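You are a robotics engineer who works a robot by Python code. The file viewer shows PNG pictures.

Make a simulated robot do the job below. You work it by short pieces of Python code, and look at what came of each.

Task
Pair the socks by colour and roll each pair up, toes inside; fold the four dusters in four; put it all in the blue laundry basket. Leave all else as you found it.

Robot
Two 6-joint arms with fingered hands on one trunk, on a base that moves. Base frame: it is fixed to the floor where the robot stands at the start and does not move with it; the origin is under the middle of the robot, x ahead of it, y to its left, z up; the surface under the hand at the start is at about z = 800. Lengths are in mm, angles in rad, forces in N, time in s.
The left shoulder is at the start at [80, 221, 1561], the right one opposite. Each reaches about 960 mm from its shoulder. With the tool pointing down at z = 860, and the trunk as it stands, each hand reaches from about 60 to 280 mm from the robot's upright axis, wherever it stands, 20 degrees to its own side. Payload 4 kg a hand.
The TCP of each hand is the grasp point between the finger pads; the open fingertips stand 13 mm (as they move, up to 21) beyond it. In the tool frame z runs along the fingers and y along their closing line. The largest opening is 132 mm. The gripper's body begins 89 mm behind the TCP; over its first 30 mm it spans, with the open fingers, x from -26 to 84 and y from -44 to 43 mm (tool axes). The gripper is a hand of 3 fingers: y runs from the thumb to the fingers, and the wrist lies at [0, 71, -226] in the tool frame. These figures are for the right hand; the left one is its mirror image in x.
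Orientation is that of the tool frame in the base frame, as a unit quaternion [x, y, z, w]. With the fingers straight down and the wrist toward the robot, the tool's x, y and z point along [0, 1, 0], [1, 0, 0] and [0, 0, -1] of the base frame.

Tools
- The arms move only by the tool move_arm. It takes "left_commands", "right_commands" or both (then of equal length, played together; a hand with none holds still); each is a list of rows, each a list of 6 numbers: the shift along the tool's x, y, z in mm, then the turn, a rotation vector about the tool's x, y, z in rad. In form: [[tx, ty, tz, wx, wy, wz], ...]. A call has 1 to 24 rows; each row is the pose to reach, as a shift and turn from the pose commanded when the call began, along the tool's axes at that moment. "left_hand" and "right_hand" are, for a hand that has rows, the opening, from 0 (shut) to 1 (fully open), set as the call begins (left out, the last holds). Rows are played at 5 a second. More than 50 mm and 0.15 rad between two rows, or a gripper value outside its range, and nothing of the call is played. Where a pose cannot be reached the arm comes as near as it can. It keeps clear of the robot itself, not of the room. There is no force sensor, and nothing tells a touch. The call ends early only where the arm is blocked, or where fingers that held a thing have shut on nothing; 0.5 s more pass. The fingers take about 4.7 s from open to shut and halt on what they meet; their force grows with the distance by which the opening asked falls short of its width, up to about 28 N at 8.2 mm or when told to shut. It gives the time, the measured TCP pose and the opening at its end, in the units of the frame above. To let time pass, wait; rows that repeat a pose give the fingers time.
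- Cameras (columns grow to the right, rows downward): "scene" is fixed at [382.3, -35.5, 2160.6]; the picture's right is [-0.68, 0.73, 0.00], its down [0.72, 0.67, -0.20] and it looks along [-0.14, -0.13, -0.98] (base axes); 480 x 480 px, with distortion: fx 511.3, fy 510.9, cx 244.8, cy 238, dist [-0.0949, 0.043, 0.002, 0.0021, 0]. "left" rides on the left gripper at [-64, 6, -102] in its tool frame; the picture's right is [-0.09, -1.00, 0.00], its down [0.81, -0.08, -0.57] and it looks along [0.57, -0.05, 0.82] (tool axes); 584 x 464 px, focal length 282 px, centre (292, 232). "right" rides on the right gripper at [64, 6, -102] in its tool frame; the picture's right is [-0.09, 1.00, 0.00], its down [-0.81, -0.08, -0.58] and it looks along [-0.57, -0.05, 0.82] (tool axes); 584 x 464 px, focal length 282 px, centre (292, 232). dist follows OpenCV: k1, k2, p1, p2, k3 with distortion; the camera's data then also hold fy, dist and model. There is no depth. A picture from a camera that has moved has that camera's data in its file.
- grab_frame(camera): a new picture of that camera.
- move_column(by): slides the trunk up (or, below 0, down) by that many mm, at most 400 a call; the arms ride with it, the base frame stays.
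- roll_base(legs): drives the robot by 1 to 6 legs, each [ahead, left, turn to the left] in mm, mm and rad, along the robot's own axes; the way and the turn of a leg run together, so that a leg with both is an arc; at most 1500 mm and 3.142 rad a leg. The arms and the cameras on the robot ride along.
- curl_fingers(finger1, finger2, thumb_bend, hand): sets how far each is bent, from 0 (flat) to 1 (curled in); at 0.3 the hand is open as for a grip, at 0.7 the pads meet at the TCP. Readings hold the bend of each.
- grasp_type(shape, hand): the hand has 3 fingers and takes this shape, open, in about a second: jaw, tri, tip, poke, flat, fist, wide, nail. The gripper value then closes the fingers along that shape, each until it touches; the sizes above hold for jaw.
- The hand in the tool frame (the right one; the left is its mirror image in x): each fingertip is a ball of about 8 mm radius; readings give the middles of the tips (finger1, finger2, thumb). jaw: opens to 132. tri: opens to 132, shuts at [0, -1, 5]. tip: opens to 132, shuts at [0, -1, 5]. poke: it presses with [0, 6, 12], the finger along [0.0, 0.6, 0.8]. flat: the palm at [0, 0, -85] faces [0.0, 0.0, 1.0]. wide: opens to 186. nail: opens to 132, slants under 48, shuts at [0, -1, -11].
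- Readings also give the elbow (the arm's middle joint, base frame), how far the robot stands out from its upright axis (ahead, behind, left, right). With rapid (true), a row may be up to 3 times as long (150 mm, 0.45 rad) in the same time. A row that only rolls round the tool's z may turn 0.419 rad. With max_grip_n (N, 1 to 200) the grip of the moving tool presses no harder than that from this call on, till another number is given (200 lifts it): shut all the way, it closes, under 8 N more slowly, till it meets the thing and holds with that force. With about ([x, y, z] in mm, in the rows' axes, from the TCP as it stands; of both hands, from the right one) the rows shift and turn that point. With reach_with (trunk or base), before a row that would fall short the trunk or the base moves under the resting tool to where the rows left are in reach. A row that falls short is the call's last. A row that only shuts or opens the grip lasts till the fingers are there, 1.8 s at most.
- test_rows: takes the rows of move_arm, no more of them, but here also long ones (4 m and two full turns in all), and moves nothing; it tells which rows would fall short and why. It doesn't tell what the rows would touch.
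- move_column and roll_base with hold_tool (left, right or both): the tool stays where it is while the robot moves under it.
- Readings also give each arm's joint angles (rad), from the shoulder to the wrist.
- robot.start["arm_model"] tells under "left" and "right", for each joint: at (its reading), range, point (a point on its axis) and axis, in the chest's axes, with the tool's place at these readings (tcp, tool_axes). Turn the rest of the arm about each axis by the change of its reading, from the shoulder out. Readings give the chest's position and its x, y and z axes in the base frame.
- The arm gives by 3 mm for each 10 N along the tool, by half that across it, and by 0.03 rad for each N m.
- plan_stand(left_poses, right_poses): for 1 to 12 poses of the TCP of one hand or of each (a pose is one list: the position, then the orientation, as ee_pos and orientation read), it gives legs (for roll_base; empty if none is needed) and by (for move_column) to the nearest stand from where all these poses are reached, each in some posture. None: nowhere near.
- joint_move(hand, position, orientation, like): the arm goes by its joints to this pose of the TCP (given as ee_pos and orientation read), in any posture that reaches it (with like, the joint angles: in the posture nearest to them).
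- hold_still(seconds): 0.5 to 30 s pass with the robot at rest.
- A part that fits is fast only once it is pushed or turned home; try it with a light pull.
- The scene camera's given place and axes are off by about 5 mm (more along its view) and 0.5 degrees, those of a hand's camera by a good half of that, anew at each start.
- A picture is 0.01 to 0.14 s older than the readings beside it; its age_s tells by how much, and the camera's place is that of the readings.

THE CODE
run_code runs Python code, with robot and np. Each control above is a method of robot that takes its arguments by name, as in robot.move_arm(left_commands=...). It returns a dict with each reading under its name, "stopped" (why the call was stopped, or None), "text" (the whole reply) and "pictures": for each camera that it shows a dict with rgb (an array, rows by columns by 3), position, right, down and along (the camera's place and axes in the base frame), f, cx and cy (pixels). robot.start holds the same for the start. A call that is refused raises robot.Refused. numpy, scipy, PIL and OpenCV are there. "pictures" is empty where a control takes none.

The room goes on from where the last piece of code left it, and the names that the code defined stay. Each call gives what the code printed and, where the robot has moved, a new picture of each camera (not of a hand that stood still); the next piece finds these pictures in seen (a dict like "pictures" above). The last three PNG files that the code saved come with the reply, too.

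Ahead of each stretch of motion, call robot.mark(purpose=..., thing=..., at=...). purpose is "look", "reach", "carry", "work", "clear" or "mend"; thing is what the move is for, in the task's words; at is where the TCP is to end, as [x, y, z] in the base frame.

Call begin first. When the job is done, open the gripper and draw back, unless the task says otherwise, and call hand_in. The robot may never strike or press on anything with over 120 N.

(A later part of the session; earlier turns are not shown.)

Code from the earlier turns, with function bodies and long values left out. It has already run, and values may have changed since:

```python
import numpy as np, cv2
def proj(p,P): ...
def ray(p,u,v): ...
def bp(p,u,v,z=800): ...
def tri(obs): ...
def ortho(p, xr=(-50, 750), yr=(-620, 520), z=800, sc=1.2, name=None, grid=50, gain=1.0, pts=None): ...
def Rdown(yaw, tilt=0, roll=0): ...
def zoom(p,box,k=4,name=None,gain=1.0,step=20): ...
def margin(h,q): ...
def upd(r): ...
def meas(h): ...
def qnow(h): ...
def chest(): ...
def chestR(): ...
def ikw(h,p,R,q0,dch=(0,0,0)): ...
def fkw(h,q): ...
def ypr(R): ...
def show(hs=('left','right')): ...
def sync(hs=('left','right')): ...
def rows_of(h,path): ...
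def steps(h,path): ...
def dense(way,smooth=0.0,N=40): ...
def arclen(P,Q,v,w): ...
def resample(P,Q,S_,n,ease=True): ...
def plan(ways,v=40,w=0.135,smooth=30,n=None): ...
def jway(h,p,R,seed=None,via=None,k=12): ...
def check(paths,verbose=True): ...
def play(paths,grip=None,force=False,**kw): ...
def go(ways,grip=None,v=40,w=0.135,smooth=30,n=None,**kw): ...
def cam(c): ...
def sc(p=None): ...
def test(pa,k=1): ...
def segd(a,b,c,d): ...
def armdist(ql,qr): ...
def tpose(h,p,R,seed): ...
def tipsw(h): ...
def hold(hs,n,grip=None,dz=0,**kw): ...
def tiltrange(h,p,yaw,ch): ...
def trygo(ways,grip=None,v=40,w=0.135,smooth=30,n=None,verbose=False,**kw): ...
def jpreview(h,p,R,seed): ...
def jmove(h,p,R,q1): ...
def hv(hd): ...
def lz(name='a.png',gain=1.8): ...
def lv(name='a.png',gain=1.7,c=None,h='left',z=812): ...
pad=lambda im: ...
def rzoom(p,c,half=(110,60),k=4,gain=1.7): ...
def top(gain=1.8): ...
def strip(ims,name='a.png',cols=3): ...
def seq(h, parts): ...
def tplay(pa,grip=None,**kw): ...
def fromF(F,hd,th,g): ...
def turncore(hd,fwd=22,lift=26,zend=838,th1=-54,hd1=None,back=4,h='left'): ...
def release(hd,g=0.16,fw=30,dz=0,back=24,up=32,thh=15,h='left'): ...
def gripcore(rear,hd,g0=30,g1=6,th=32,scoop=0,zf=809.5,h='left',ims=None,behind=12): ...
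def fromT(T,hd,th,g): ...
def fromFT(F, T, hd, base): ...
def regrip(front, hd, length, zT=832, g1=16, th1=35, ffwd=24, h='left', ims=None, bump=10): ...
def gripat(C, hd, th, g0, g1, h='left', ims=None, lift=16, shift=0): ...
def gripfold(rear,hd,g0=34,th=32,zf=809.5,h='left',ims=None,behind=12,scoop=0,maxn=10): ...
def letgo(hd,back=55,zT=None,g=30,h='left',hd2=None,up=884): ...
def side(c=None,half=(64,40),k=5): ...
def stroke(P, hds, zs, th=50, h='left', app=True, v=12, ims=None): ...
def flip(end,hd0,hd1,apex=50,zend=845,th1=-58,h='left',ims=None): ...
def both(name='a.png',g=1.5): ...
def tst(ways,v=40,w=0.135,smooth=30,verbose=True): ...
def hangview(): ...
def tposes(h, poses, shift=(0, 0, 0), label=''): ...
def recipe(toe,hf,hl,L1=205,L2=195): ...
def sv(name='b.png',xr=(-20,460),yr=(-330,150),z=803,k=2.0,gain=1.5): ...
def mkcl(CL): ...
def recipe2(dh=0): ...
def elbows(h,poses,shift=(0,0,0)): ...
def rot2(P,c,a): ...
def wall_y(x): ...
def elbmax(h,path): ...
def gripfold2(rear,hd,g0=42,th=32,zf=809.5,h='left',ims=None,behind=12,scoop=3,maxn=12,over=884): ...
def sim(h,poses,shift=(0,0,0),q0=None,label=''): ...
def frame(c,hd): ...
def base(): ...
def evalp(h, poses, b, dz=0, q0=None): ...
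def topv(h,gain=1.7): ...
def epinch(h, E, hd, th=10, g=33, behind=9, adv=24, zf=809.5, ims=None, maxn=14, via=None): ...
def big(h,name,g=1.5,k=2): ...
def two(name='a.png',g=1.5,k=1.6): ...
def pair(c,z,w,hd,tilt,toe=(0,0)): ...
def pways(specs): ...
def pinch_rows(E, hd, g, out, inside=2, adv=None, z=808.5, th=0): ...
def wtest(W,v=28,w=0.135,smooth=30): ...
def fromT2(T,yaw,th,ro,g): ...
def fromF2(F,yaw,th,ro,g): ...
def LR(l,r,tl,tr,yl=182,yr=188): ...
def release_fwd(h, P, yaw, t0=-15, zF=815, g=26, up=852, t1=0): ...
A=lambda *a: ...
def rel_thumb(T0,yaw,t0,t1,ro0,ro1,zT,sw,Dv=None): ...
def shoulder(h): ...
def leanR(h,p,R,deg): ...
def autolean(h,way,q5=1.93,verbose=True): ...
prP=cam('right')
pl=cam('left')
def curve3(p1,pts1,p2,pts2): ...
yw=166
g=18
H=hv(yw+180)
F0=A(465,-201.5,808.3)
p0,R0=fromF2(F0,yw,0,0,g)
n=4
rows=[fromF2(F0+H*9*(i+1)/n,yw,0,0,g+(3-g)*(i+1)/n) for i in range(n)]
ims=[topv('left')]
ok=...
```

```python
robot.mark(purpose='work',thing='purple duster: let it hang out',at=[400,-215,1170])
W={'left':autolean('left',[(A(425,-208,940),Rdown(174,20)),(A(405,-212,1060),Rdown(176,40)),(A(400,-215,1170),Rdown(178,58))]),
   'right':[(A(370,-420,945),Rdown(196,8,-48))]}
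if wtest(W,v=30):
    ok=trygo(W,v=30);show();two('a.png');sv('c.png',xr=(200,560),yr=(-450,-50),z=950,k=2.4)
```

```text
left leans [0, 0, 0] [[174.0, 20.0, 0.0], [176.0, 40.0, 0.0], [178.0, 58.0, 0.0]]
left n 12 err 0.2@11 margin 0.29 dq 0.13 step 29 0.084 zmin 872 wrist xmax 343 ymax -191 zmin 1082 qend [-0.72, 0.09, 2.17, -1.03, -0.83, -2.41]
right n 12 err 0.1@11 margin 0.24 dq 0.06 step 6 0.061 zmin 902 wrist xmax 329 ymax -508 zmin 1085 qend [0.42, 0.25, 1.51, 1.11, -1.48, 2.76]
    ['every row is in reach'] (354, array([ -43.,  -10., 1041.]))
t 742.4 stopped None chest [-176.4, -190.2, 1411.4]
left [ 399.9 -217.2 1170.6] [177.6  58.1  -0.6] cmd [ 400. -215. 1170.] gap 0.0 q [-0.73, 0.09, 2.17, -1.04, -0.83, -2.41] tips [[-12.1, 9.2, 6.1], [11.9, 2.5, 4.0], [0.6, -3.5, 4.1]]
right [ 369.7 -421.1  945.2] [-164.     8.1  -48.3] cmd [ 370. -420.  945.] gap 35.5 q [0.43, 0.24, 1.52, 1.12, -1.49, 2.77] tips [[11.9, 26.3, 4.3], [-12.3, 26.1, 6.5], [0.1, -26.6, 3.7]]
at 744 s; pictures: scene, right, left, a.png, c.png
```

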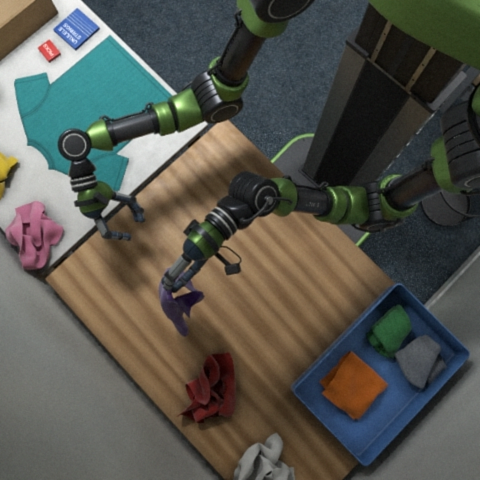

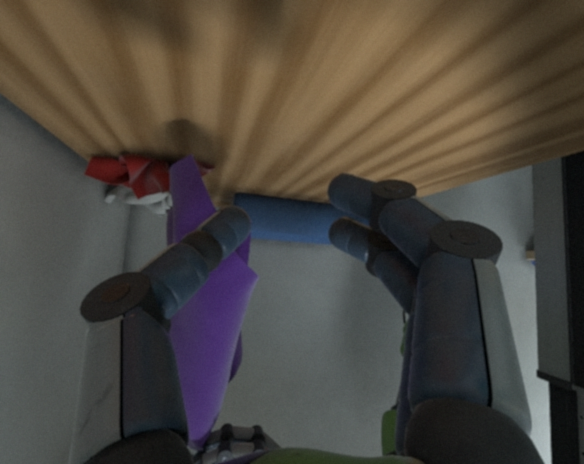

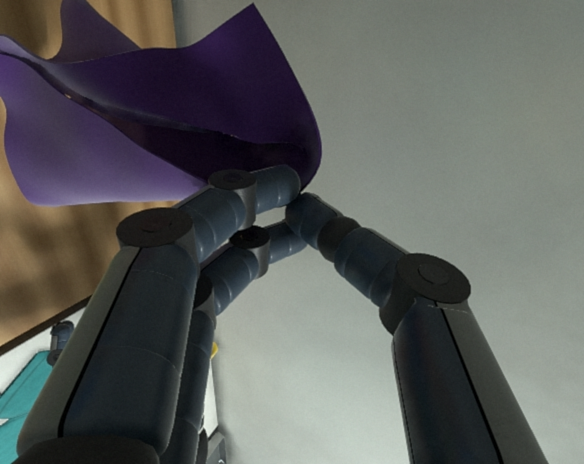

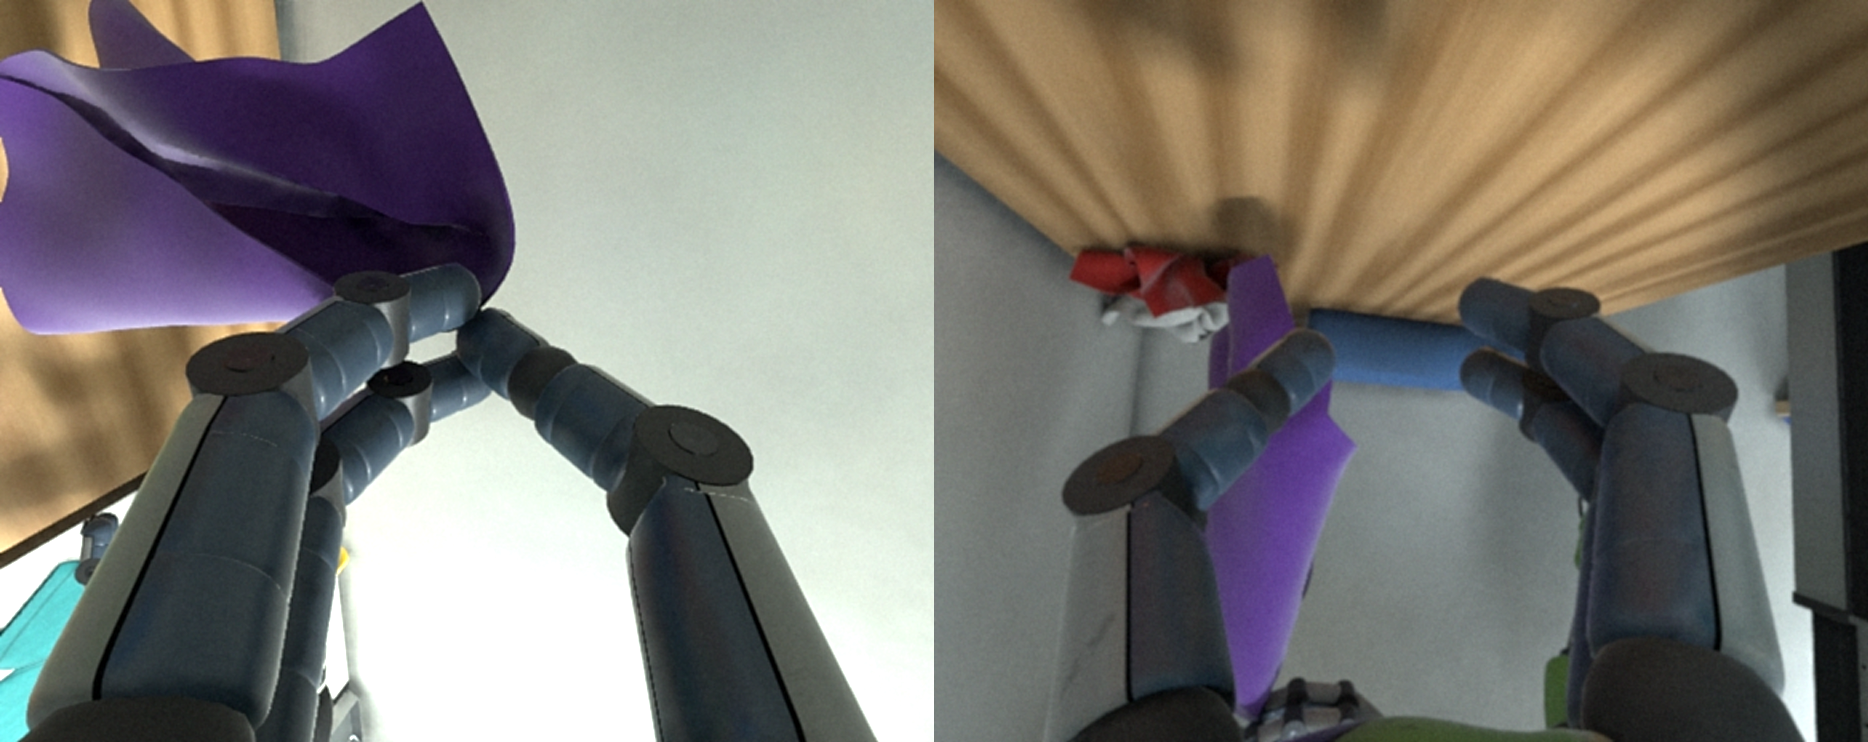

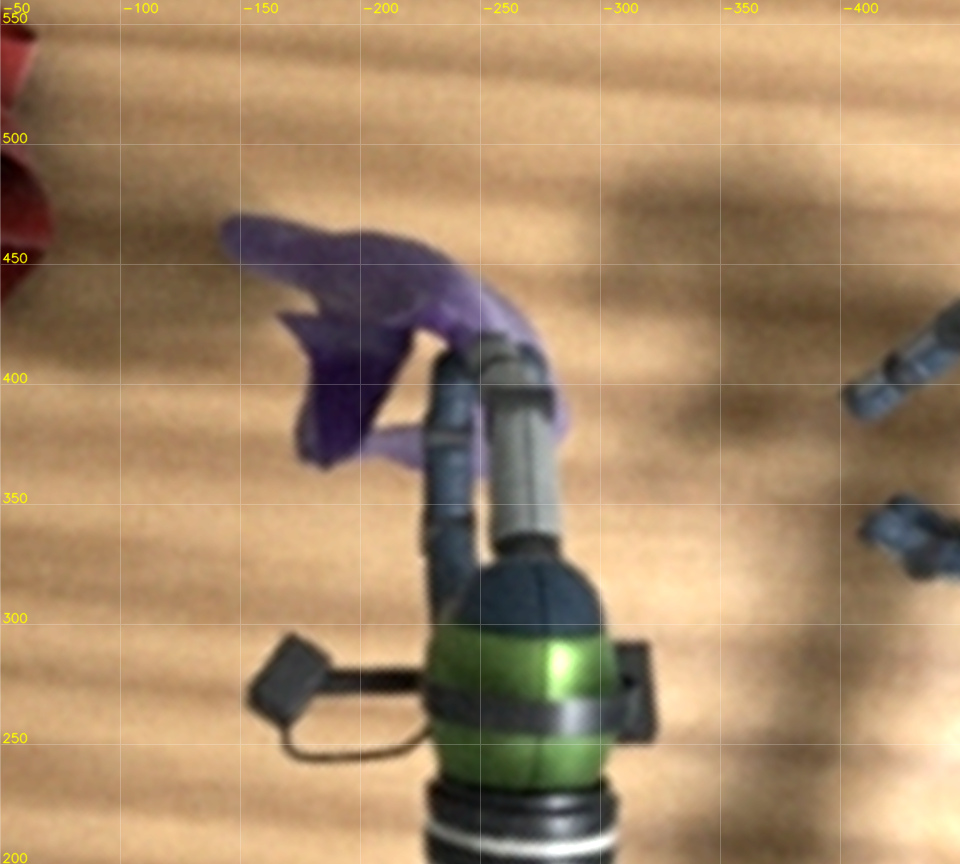

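```python
pl=cam('left');pr=cam('right');ps=sc()
a=zoom(pl,(0,0,340,240),3,gain=2.2,step=20)
b=zoom(pr,(150,140,300,464),3,gain=2.6,step=20)
c=zoom(ps,(150,265,215,345),10,gain=1.8,step=10)
strip([b,c],'b.png');strip([a],'a.png')
```

```text
at 748 s; pictures: b.png, a.png
```

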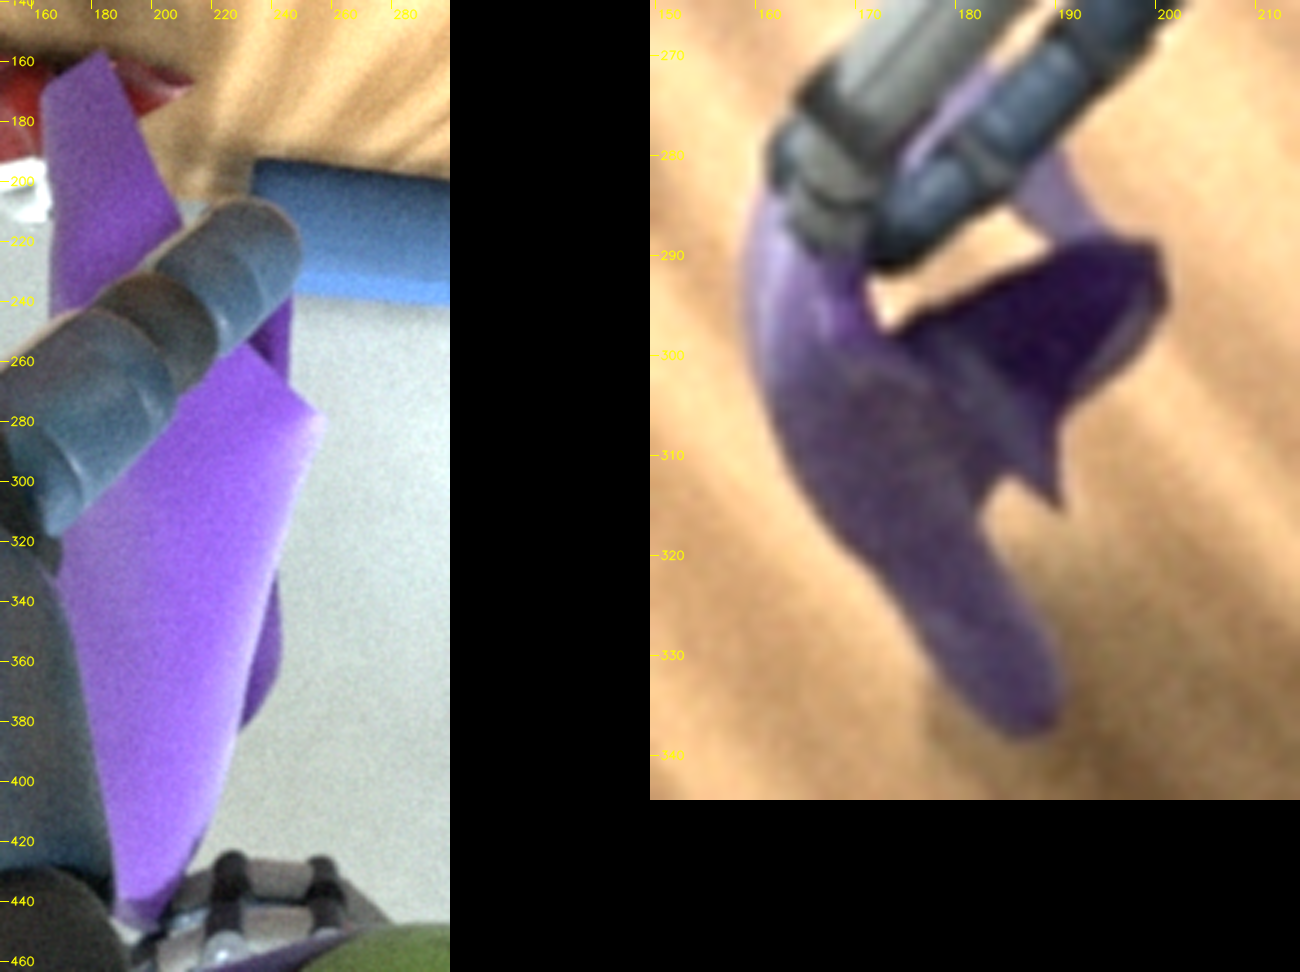

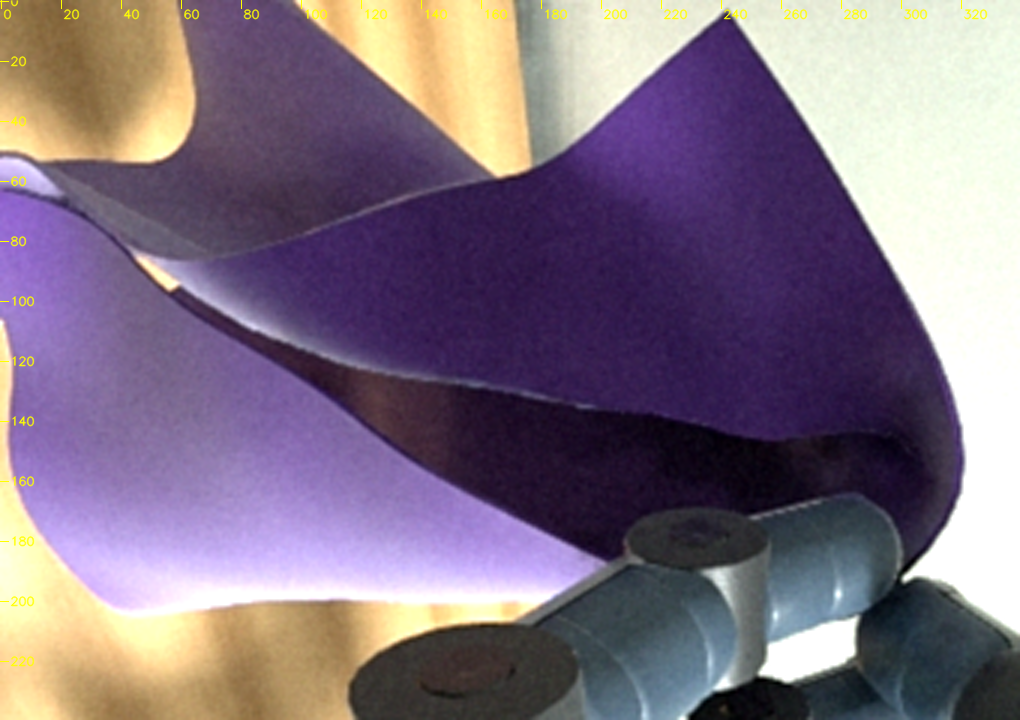

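```python
import time
def settle(maxn=6):
    for i in range(maxn):
        a=cam('left')['rgb'].astype(float);t0=robot.grab_frame(camera='scene').get('t');time.sleep(0.6);b=cam('left')['rgb'].astype(float)
        d=np.abs(cv2.blur(a,(5,5))-cv2.blur(b,(5,5))).max(2);n=(d>14).sum()
        if n<60: break
    print('settle',i,n)
settle()
pl=cam('left');pr=cam('right');ps=sc()
a=zoom(pl,(0,0,340,240),3,gain=2.2,step=20)
b=zoom(pr,(150,140,300,464),3,gain=2.6,step=20)
c=zoom(ps,(150,265,215,345),10,gain=1.8,step=10)
strip([b,c],'b.png');strip([a],'a.png')
for p in (pl,pr): print(np.round(p['position']))
```

```text
settle 0 0
[ 312. -150. 1220.]
[ 394. -539.  964.]
at 748 s; pictures: b.png, a.png
```

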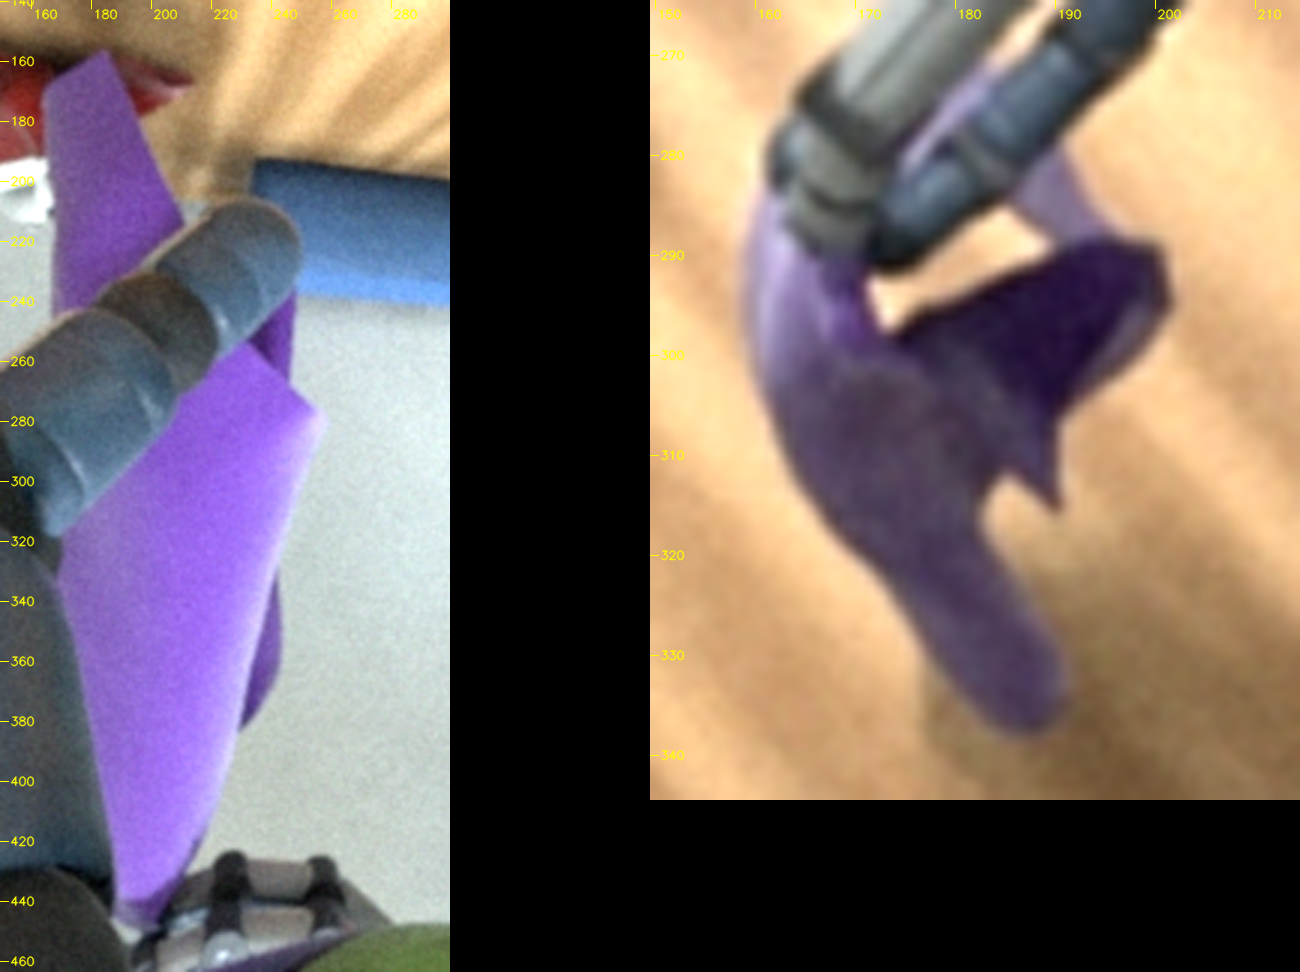

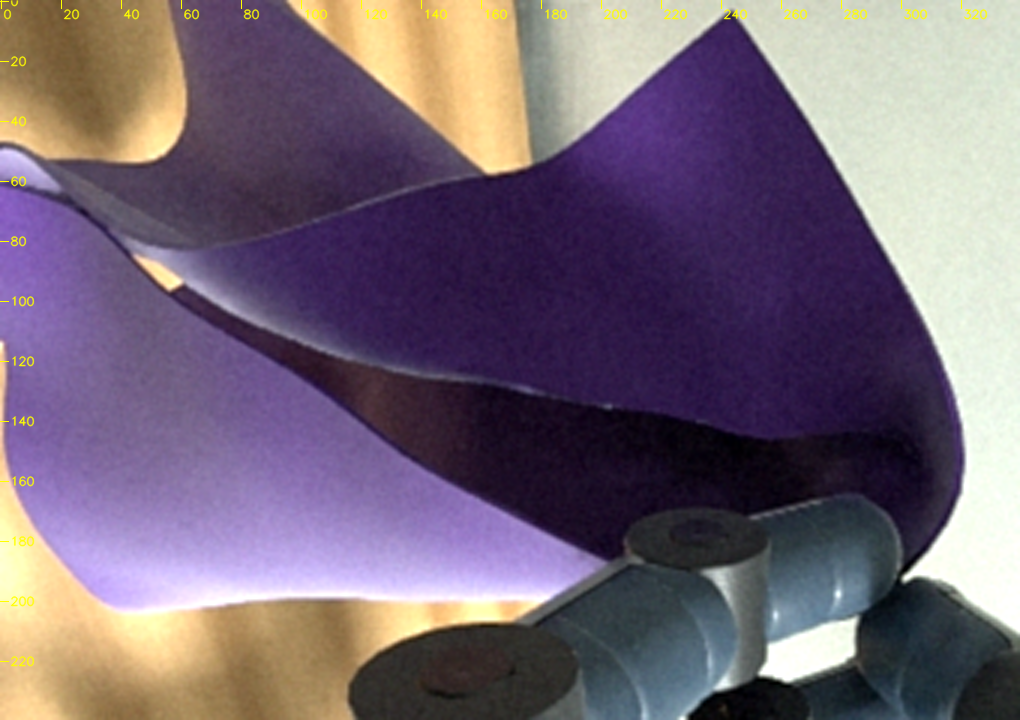

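```python
print('P0',tri([(pl,242,3),(ps,190.5,315.5)]))
print('c1',tri([(pr,257,278),(pl,38,202)]),tri([(pr,257,278),(ps,183.5,270.5)]),tri([(pr,257,278),(pl,1,150)]))
print('low',tri([(pr,185,157),(ps,187,338)]),tri([(pr,165,168),(ps,187,338)]))
for z in (1040,1010,980,950): 
    d=ray(pr,257,278);o=np.array(pr['position'])
for s in (240,260,280,300,320,340,360): 
    X=o+d/np.linalg.norm(d)*s;print(s,np.round(X),np.round(proj(pl,X)),np.round(proj(ps,X)))
```

```text
P0 (array([ 417.32241546, -145.55120993, 1131.02753823]), [array([0.1, 0.6]), array([0.1, 0.1])])
c1 (array([ 366.98438365, -265.51889812,  980.55209076]), [array([ 0.4, -0.1]), array([ 0.5, -0.2])]) (array([ 362.54834197, -245.98671048,  981.90623439]), [array([2.8, 0.3]), array([-0.8,  1. ])]) (array([ 362.76588916, -225.48921902,  982.9069482 ]), [array([ 0.6, -0.1]), array([ 1.4, -0.3])])
low (array([ 471.48448143, -144.33973948,  831.17866841]), [array([-3.7, -0.4]), array([ 1.4, -1.1])]) (array([ 482.18620904, -145.18891304,  849.89433246]), [array([6.2, 0.7]), array([-2.5,  1.7])])
240 [ 371. -301.  978.] [ 63. 237.] [164. 258.]
260 [ 369. -281.  980.] [ 50. 218.] [170. 263.]
280 [ 367. -261.  981.] [ 36. 196.] [177. 269.]
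300 [ 365. -241.  982.] [ 19. 172.] [183. 274.]
320 [ 363. -221.  983.] [ -1. 143.] [190. 279.]
340 [ 361. -201.  984.] [-23. 109.] [197. 284.]
360 [ 359. -182.  986.] [-50.  69.] [204. 289.]
at 748 s; pictures: none, as the robot has not moved
```

```python
for yl,yr_,pL in ((100,255,A(320,-170,1150)),(95,262,A(300,-190,1150)),(110,250,A(330,-190,1150))):
    W={'left':[(pL,Rdown(yl,58))],'right':[(A(380,-380,1030),Rdown(228,36,-22)),(pL+A(60,-130,-30),Rdown(yr_,56,0))]}
    print(yl,yr_);wtest(W,v=25,w=0.11)
```

```text
100 255
left n 14 err 320.8@13 margin 0.00 dq 0.35 step 7 0.104 zmin 1150 wrist xmax 308 ymax 65 zmin 1224 qend [0.09, 0.23, 2.04, 1.62, -1.41, -3.0]
right n 14 err 0.3@5 margin 0.27 dq 0.06 step 22 0.097 zmin 952 wrist xmax 328 ymax -519 zmin 1091 qend [0.25, 0.22, 1.86, 1.66, -1.51, 2.08]
    ['left hand would fall short: row 5, 6, 7, 8, 9, 10, 11, 12, 13, 14 (row 5: joint 6 at its end (1 is at the shoulder); short by 7.0 mm and 0.105 rad; another posture of the arm reaches the last pose; with reach_with the ro'] (279, array([  22.,   42., 1055.]))
95 262
left n 15 err 320.1@14 margin 0.00 dq 0.33 step 7 0.103 zmin 1150 wrist xmax 308 ymax 45 zmin 1224 qend [0.04, 0.23, 2.04, 1.64, -1.44, -3.0]
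right n 15 err 0.3@7 margin 0.27 dq 0.07 step 19 0.091 zmin 951 wrist xmax 328 ymax -544 zmin 1091 qend [0.3, 0.26, 1.81, 1.74, -1.66, 2.08]
    ['left hand would fall short: row 5, 6, 7, 8, 9, 10, 11, 12, 13, 14, 15 (row 5: joint 6 at its end (1 is at the shoulder); short by 5.0 mm and 0.087 rad; another posture of the arm reaches the last pose; with reach_with th'] (299, array([  22.,   36., 1055.]))
110 250
left n 13 err 310.6@12 margin 0.00 dq 0.32 step 6 0.098 zmin 1150 wrist xmax 275 ymax 39 zmin 1224 qend [0.02, 0.15, 2.15, 1.45, -1.23, -3.0]
right n 13 err 0.3@3 margin 0.27 dq 0.06 step 23 0.101 zmin 952 wrist xmax 328 ymax -533 zmin 1091 qend [0.28, 0.21, 1.87, 1.63, -1.47, 2.08]
    ['left hand would fall short: row 5, 6, 7, 8, 9, 10, 11, 12, 13 (row 5: joint 6 at its end (1 is at the shoulder); short by 4.0 mm and 0.07 rad; another posture of the arm reaches the last pose; with reach_with the robot l'] (307, array([  -7.,   34., 1046.]))
at 748 s; pictures: scene
```

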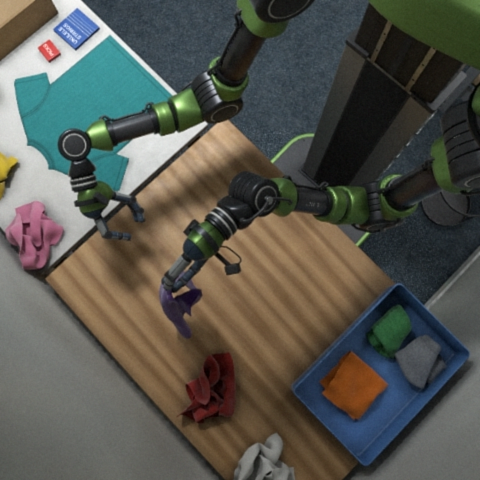

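```python
robot.mark(purpose='work',thing='purple duster: lay it out',at=[440,-255,834])
W={'left':autolean('left',[(A(300,-165,1140),Rdown(174,50)),(A(245,-150,1060),Rdown(172,36)),(A(265,-165,995),Rdown(170,24)),(A(335,-203,925),Rdown(168,10)),(A(400,-235,868),Rdown(168,0)),(A(440,-255,836),Rdown(168,-6))]),
   'right':[(A(300,-450,920),Rdown(200,4,-26)),(A(230,-440,900),Rdown(204,0,-14))]}
if wtest(W,v=24,smooth=40):
    ok=trygo(W,v=24,smooth=40);show();two('a.png');sv('c.png',xr=(140,540),yr=(-400,20),z=810,k=2.4)
```

```text
left leans [0, 0, 0, 0, 0, 0] [[174.0, 50.0, 0.0], [172.0, 36.0, 0.0], [170.0, 24.0, 0.0], [168.0, 10.0, 0.0], [168.0, 0.0, 0.0], [168.0, -6.0, 0.0]]
left n 24 err 0.2@0 margin 0.08 dq 0.17 step 23 0.073 zmin 836 wrist xmax 394 ymax -127 zmin 1068 qend [-0.51, 0.54, 1.02, -0.2, -1.0, -2.78]
right n 24 err 0.2@10 margin 0.24 dq 0.03 step 7 0.032 zmin 900 wrist xmax 325 ymax -519 zmin 1087 qend [0.36, -0.17, 2.09, 0.62, -1.52, 2.55]
    ['every row is in reach'] (260, array([-154.,   87., 1043.]))
t 753.0 stopped None chest [-176.5, -190.0, 1411.4]
left [ 440.4 -256.2  836.5] [ 1.68e+02 -6.00e+00 -1.00e-01] cmd [ 440. -255.  836.] gap 0.0 q [-0.51, 0.53, 1.04, -0.2, -1.01, -2.78] tips [[-12.1, 9.2, 6.1], [11.9, 2.5, 4.0], [0.6, -3.5, 4.1]]
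right [ 229.5 -440.8  899.9] [-156.     0.3  -14.2] cmd [ 230. -440.  900.] gap 35.5 q [0.36, -0.18, 2.1, 0.63, -1.52, 2.55] tips [[11.9, 26.3, 4.3], [-12.3, 26.1, 6.5], [0.1, -26.6, 3.7]]
at 753 s; pictures: scene, right, left, a.png, c.png
```

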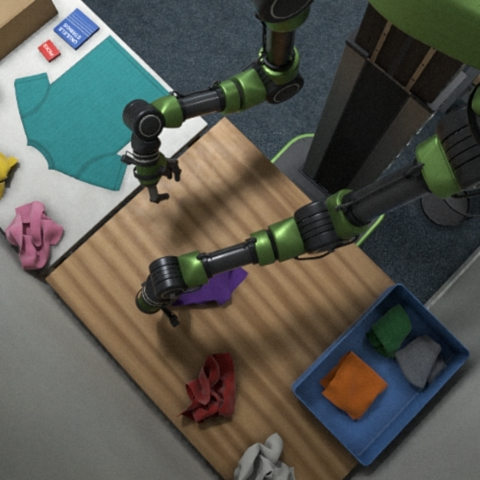

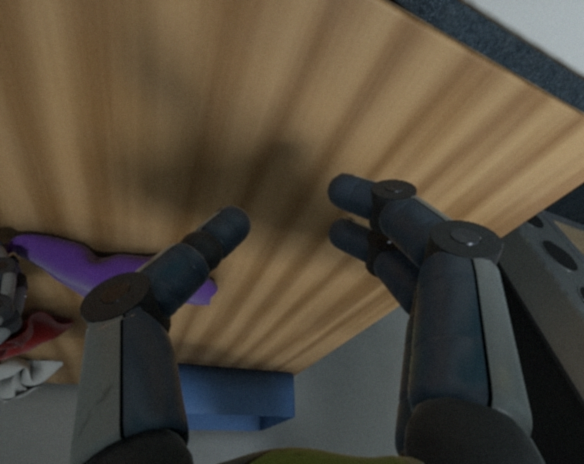

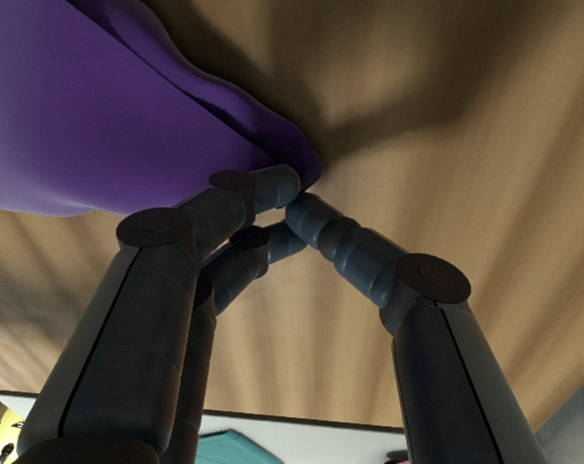

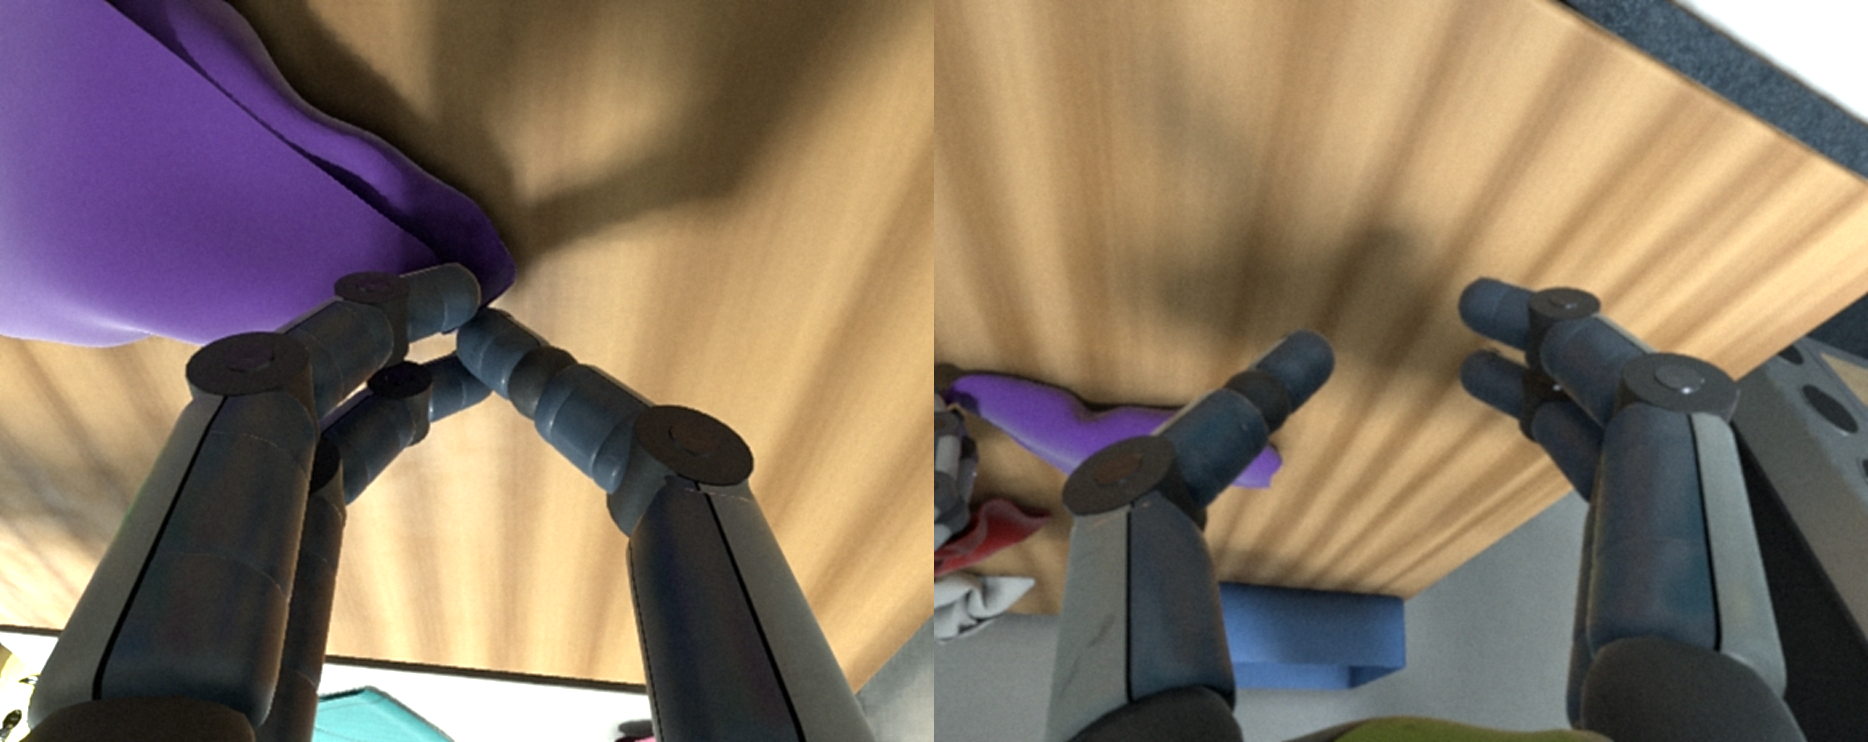

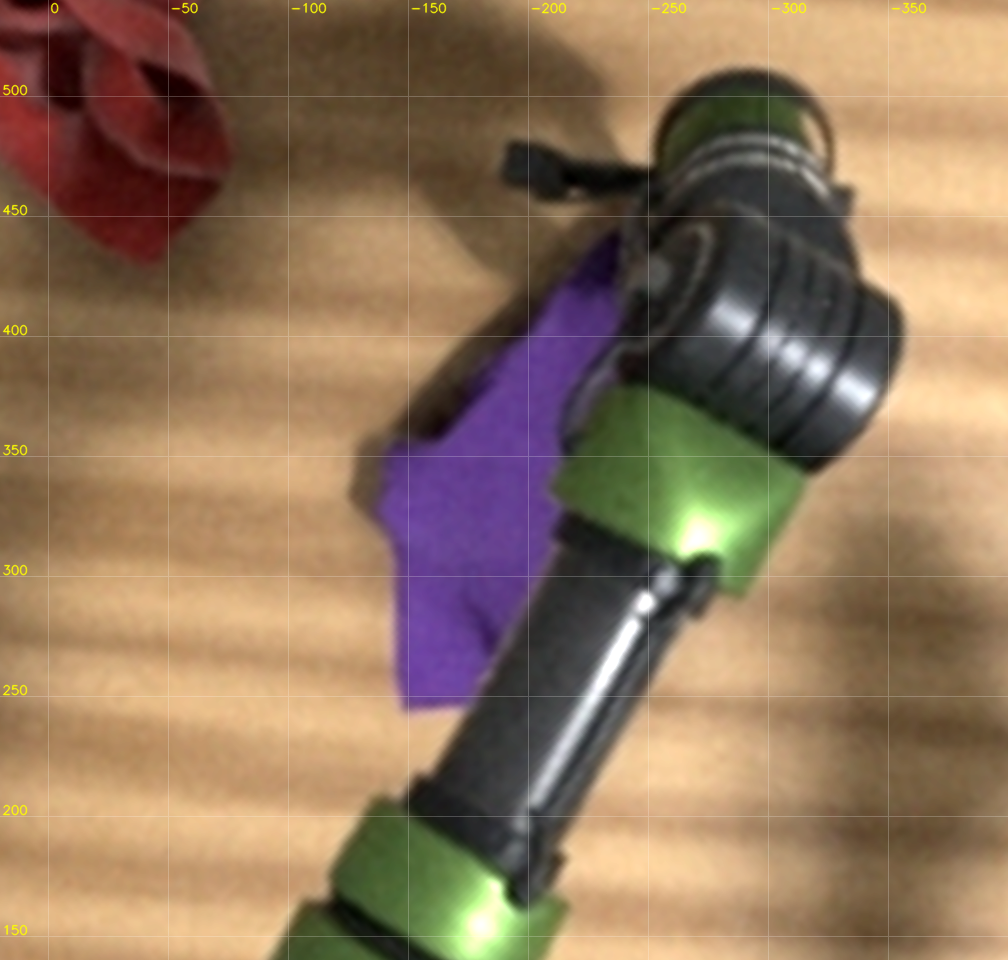

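```python
robot.mark(purpose='clear',thing='purple duster',at=[470,-262,860])
F0=tipsw('left')[0]*0.5+tipsw('left')[1]*0.5;H=hv(-12)
rows=[fromF2(np.r_[(F0+H*d)[:2],z],168,-4,0,gg) for d,z,gg in [(2,826,3),(4,822,9),(7,821,15),(12,822,21),(17,828,27),(20,842,28),(20,860,28)]]
pa=seq('left',[('rows',rows),('way',[(A(430,-190,900),Rdown(182,0)),(A(330,-60,905),Rdown(200,0,10))],dict(v=28,smooth=30))])
ok=tplay({'left':pa},{'left':28/132});show(['left']);big('left','a.png',g=1.8);sv('c.png',xr=(180,500),yr=(-340,-60),z=810,k=3.2,gain=1.8);None
```

```text
t 757.8 stopped None chest [-177.3, -189.3, 1411.4]
left [329.9 -61.1 905.2] [-1.6e+02 -1.0e-01  1.0e+01] cmd [330. -60. 905.] gap 29.0 q [-0.22, -0.04, 1.99, -0.25, -1.28, -2.52] tips [[-12.2, 22.0, 5.5], [11.8, 23.0, 5.6], [0.1, -23.8, 3.9]]
at 758 s; pictures: scene, left, a.png, c.png
```

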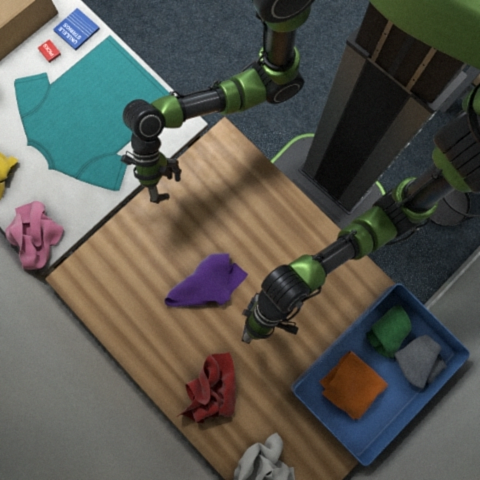

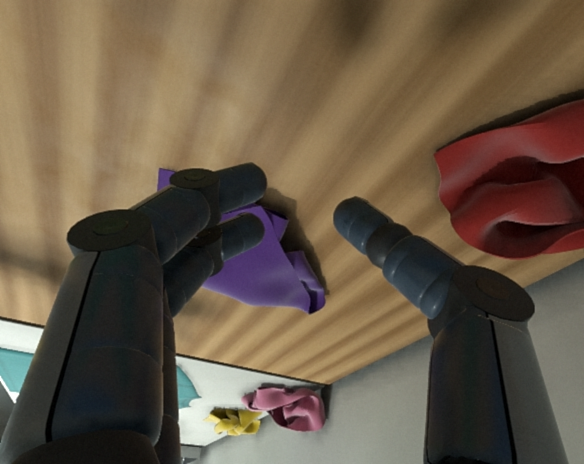

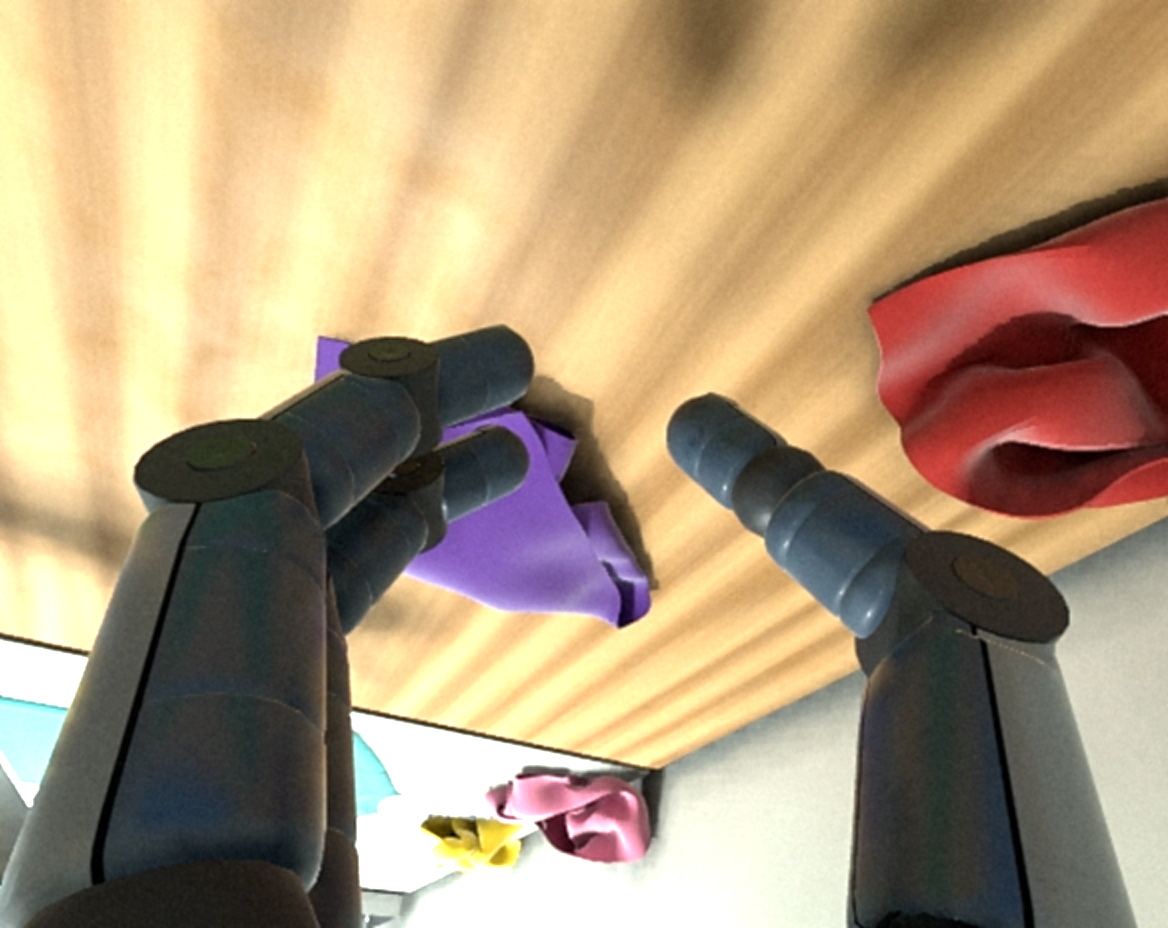

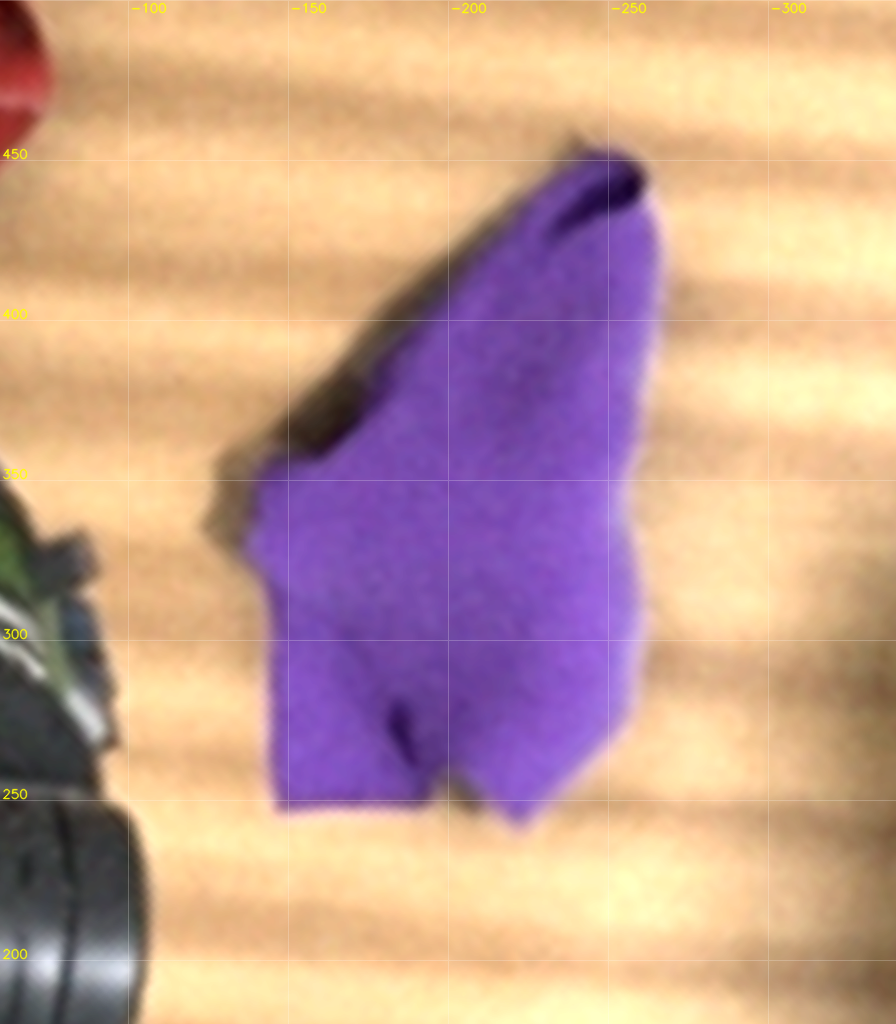

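```python
robot.mark(purpose='reach',thing='purple duster, corner',at=[290,-150,868])
plB=cam('left')
ok=trygo({'left':[(A(292,-146,872),Rdown(186,0,4))]},grip={'left':34/132},v=22);show(['left']);big('left','a.png',g=2.0);pl=cam('left')
ortho(pl,xr=(200,470),yr=(-290,-90),z=812,sc=3.2,name='c.png',gain=2.2,grid=20);None
```

```text
t 759.5 stopped None chest [-177.4, -189.6, 1411.4]
left [ 292.5 -147.4  871.6] [-173.7    0.2    3.8] cmd [ 292. -146.  872.] gap 34.5 q [-0.49, -0.04, 1.91, -0.35, -1.25, -2.51] tips [[-12.1, 24.8, 6.1], [12.2, 25.1, 5.6], [-0.5, -27.1, 4.4]]
at 760 s; pictures: scene, left, a.png, c.png
```

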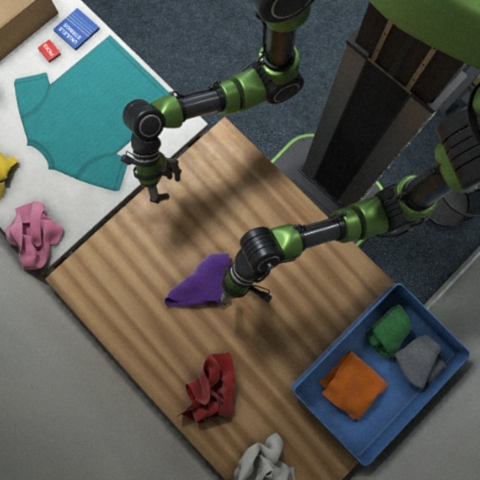

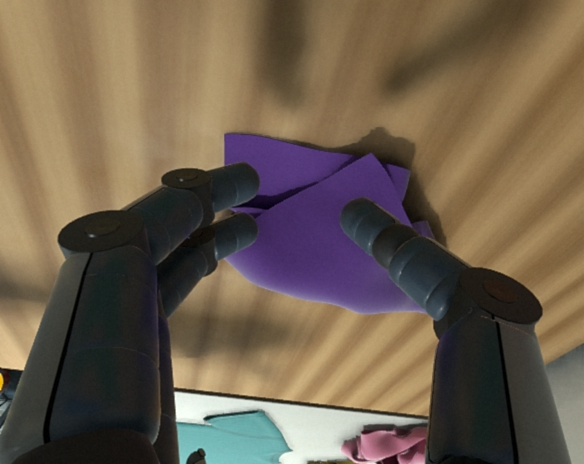

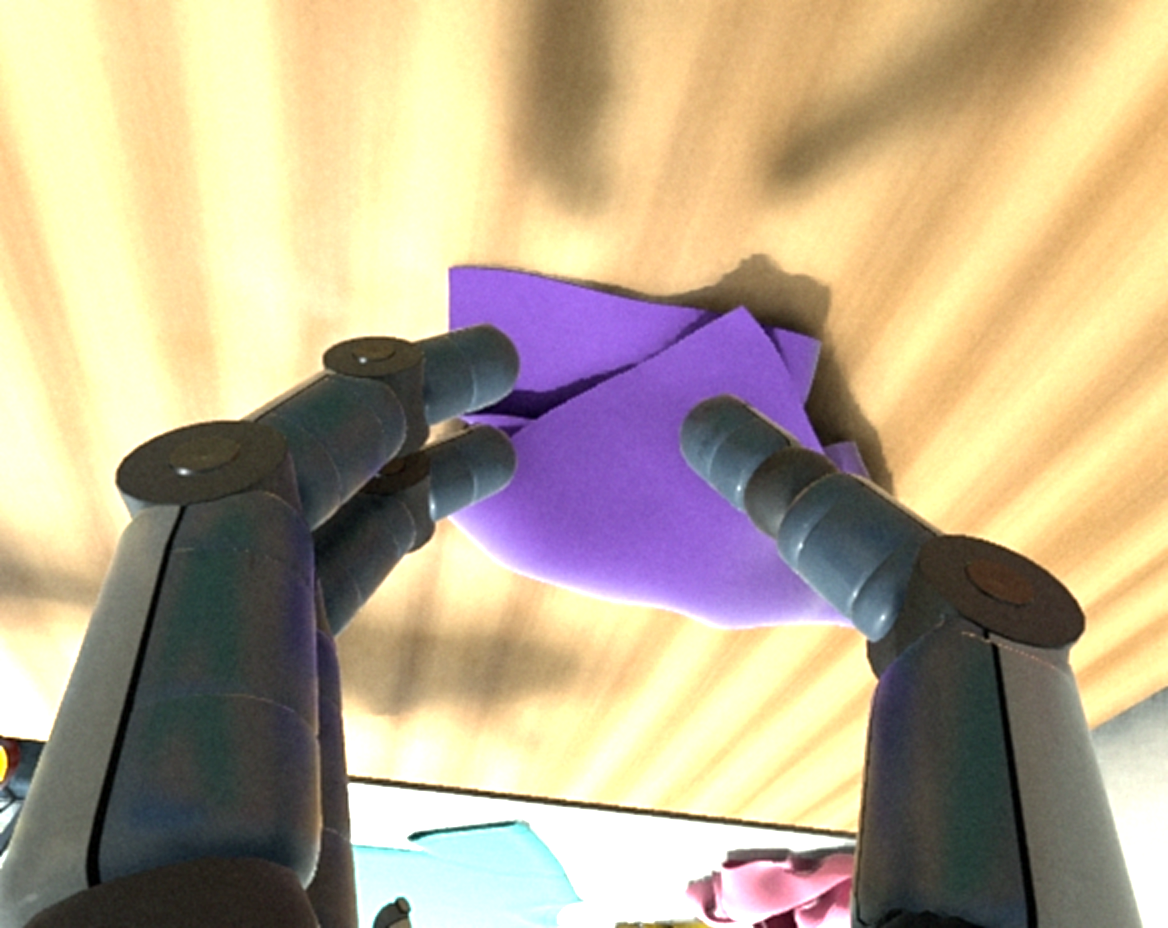

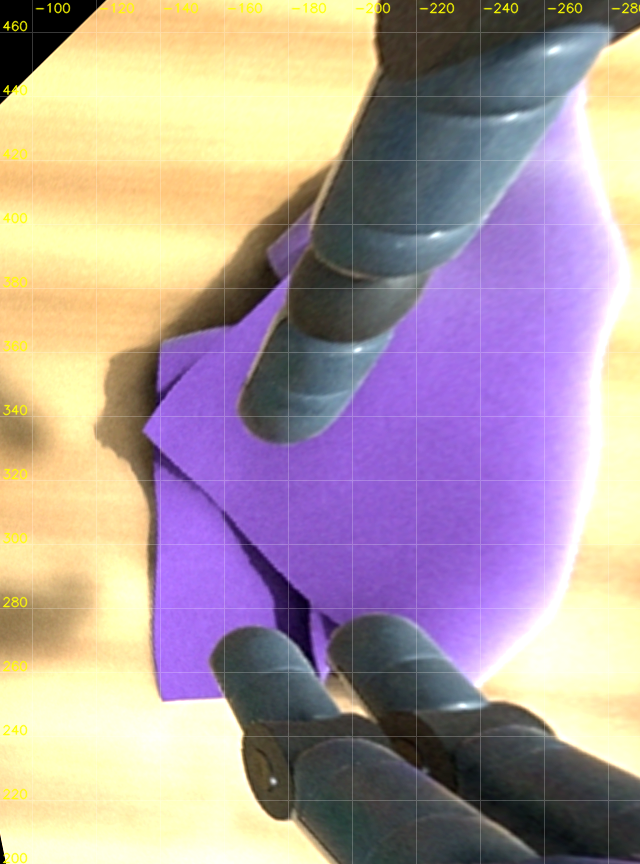

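```python
print('P1',tri([(pl,373,153),(plB,261,206)]),'Q',bp(pl,225,133,802))
robot.mark(purpose='reach',thing='purple duster, near corner',at=[279,-157,813])
yw=190;g=26;H=hv(yw+180)
F0=A(258.5,-161,808.3);p0,R0=fromF2(F0,yw,0,0,g)
n=5;rows=[fromF2(F0+H*12*(i+1)/n,yw,0,0,g+(3-g)*(i+1)/n) for i in range(n)]
ok=trygo({'left':[(p0+A(-2,0,22),R0),(p0,R0)]},grip={'left':g/132},v=16,w=0.145,smooth=12)
ims=[topv('left')]
if ok: ok=tplay({'left':rows+[rows[-1]]},{'left':0},max_grip_n=18)
ims.append(topv('left'));show(['left'])
if ok:
    robot.mark(purpose='work',thing='purple duster: spread it',at=[215,-105,835])
    ok=trygo({'left':[(A(270,-152,828),Rdown(190,0,2)),(A(215,-105,835),Rdown(188,6,16))],'right':[(A(262,-300,892),Rdown(240,0,-8))]},v=18,w=0.12)
ims.append(topv('left'));strip(ims,'a.png');show();sv('c.png',xr=(150,470),yr=(-340,-60),z=810,k=3,gain=1.8);None
```

```text
P1 (array([ 333.06754519, -131.00946648,  820.85246311]), [array([-0.9, -0.7]), array([0.5, 0.6])]) Q [ 249.86236901 -144.16811859  802.        ]
t 764.4 stopped None chest [-177.9, -189.6, 1411.4]
left [ 280.4 -159.4  815.3] [-170.1    0.    -0.2] cmd [ 279.7 -157.3  813.3] gap 0.0 q [-0.58, -0.04, 1.74, -0.49, -1.2, -2.32] tips [[-11.5, 5.9, 5.3], [12.6, 6.7, 5.9], [-0.3, -7.0, 3.6]]
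t 766.7 stopped None chest [-177.8, -188.7, 1411.4]
left [ 215.9 -106.4  835.2] [-172.     5.8   16. ] cmd [ 215. -105.  835.] gap 0.0 q [-0.39, -0.41, 2.06, -0.25, -0.85, -2.43] tips [[-12.6, 1.0, 2.9], [12.0, 6.0, 5.1], [0.3, -5.0, 3.1]]
right [ 261.5 -300.   892.1] [-120.    -0.2   -7.9] cmd [ 262. -300.  892.] gap 35.5 q [-0.1, -0.05, 1.97, 0.62, -1.56, 2.35] tips [[11.9, 26.3, 4.3], [-12.3, 26.1, 6.5], [0.1, -26.6, 3.7]]
at 767 s; pictures: scene, right, left, a.png, c.png
```

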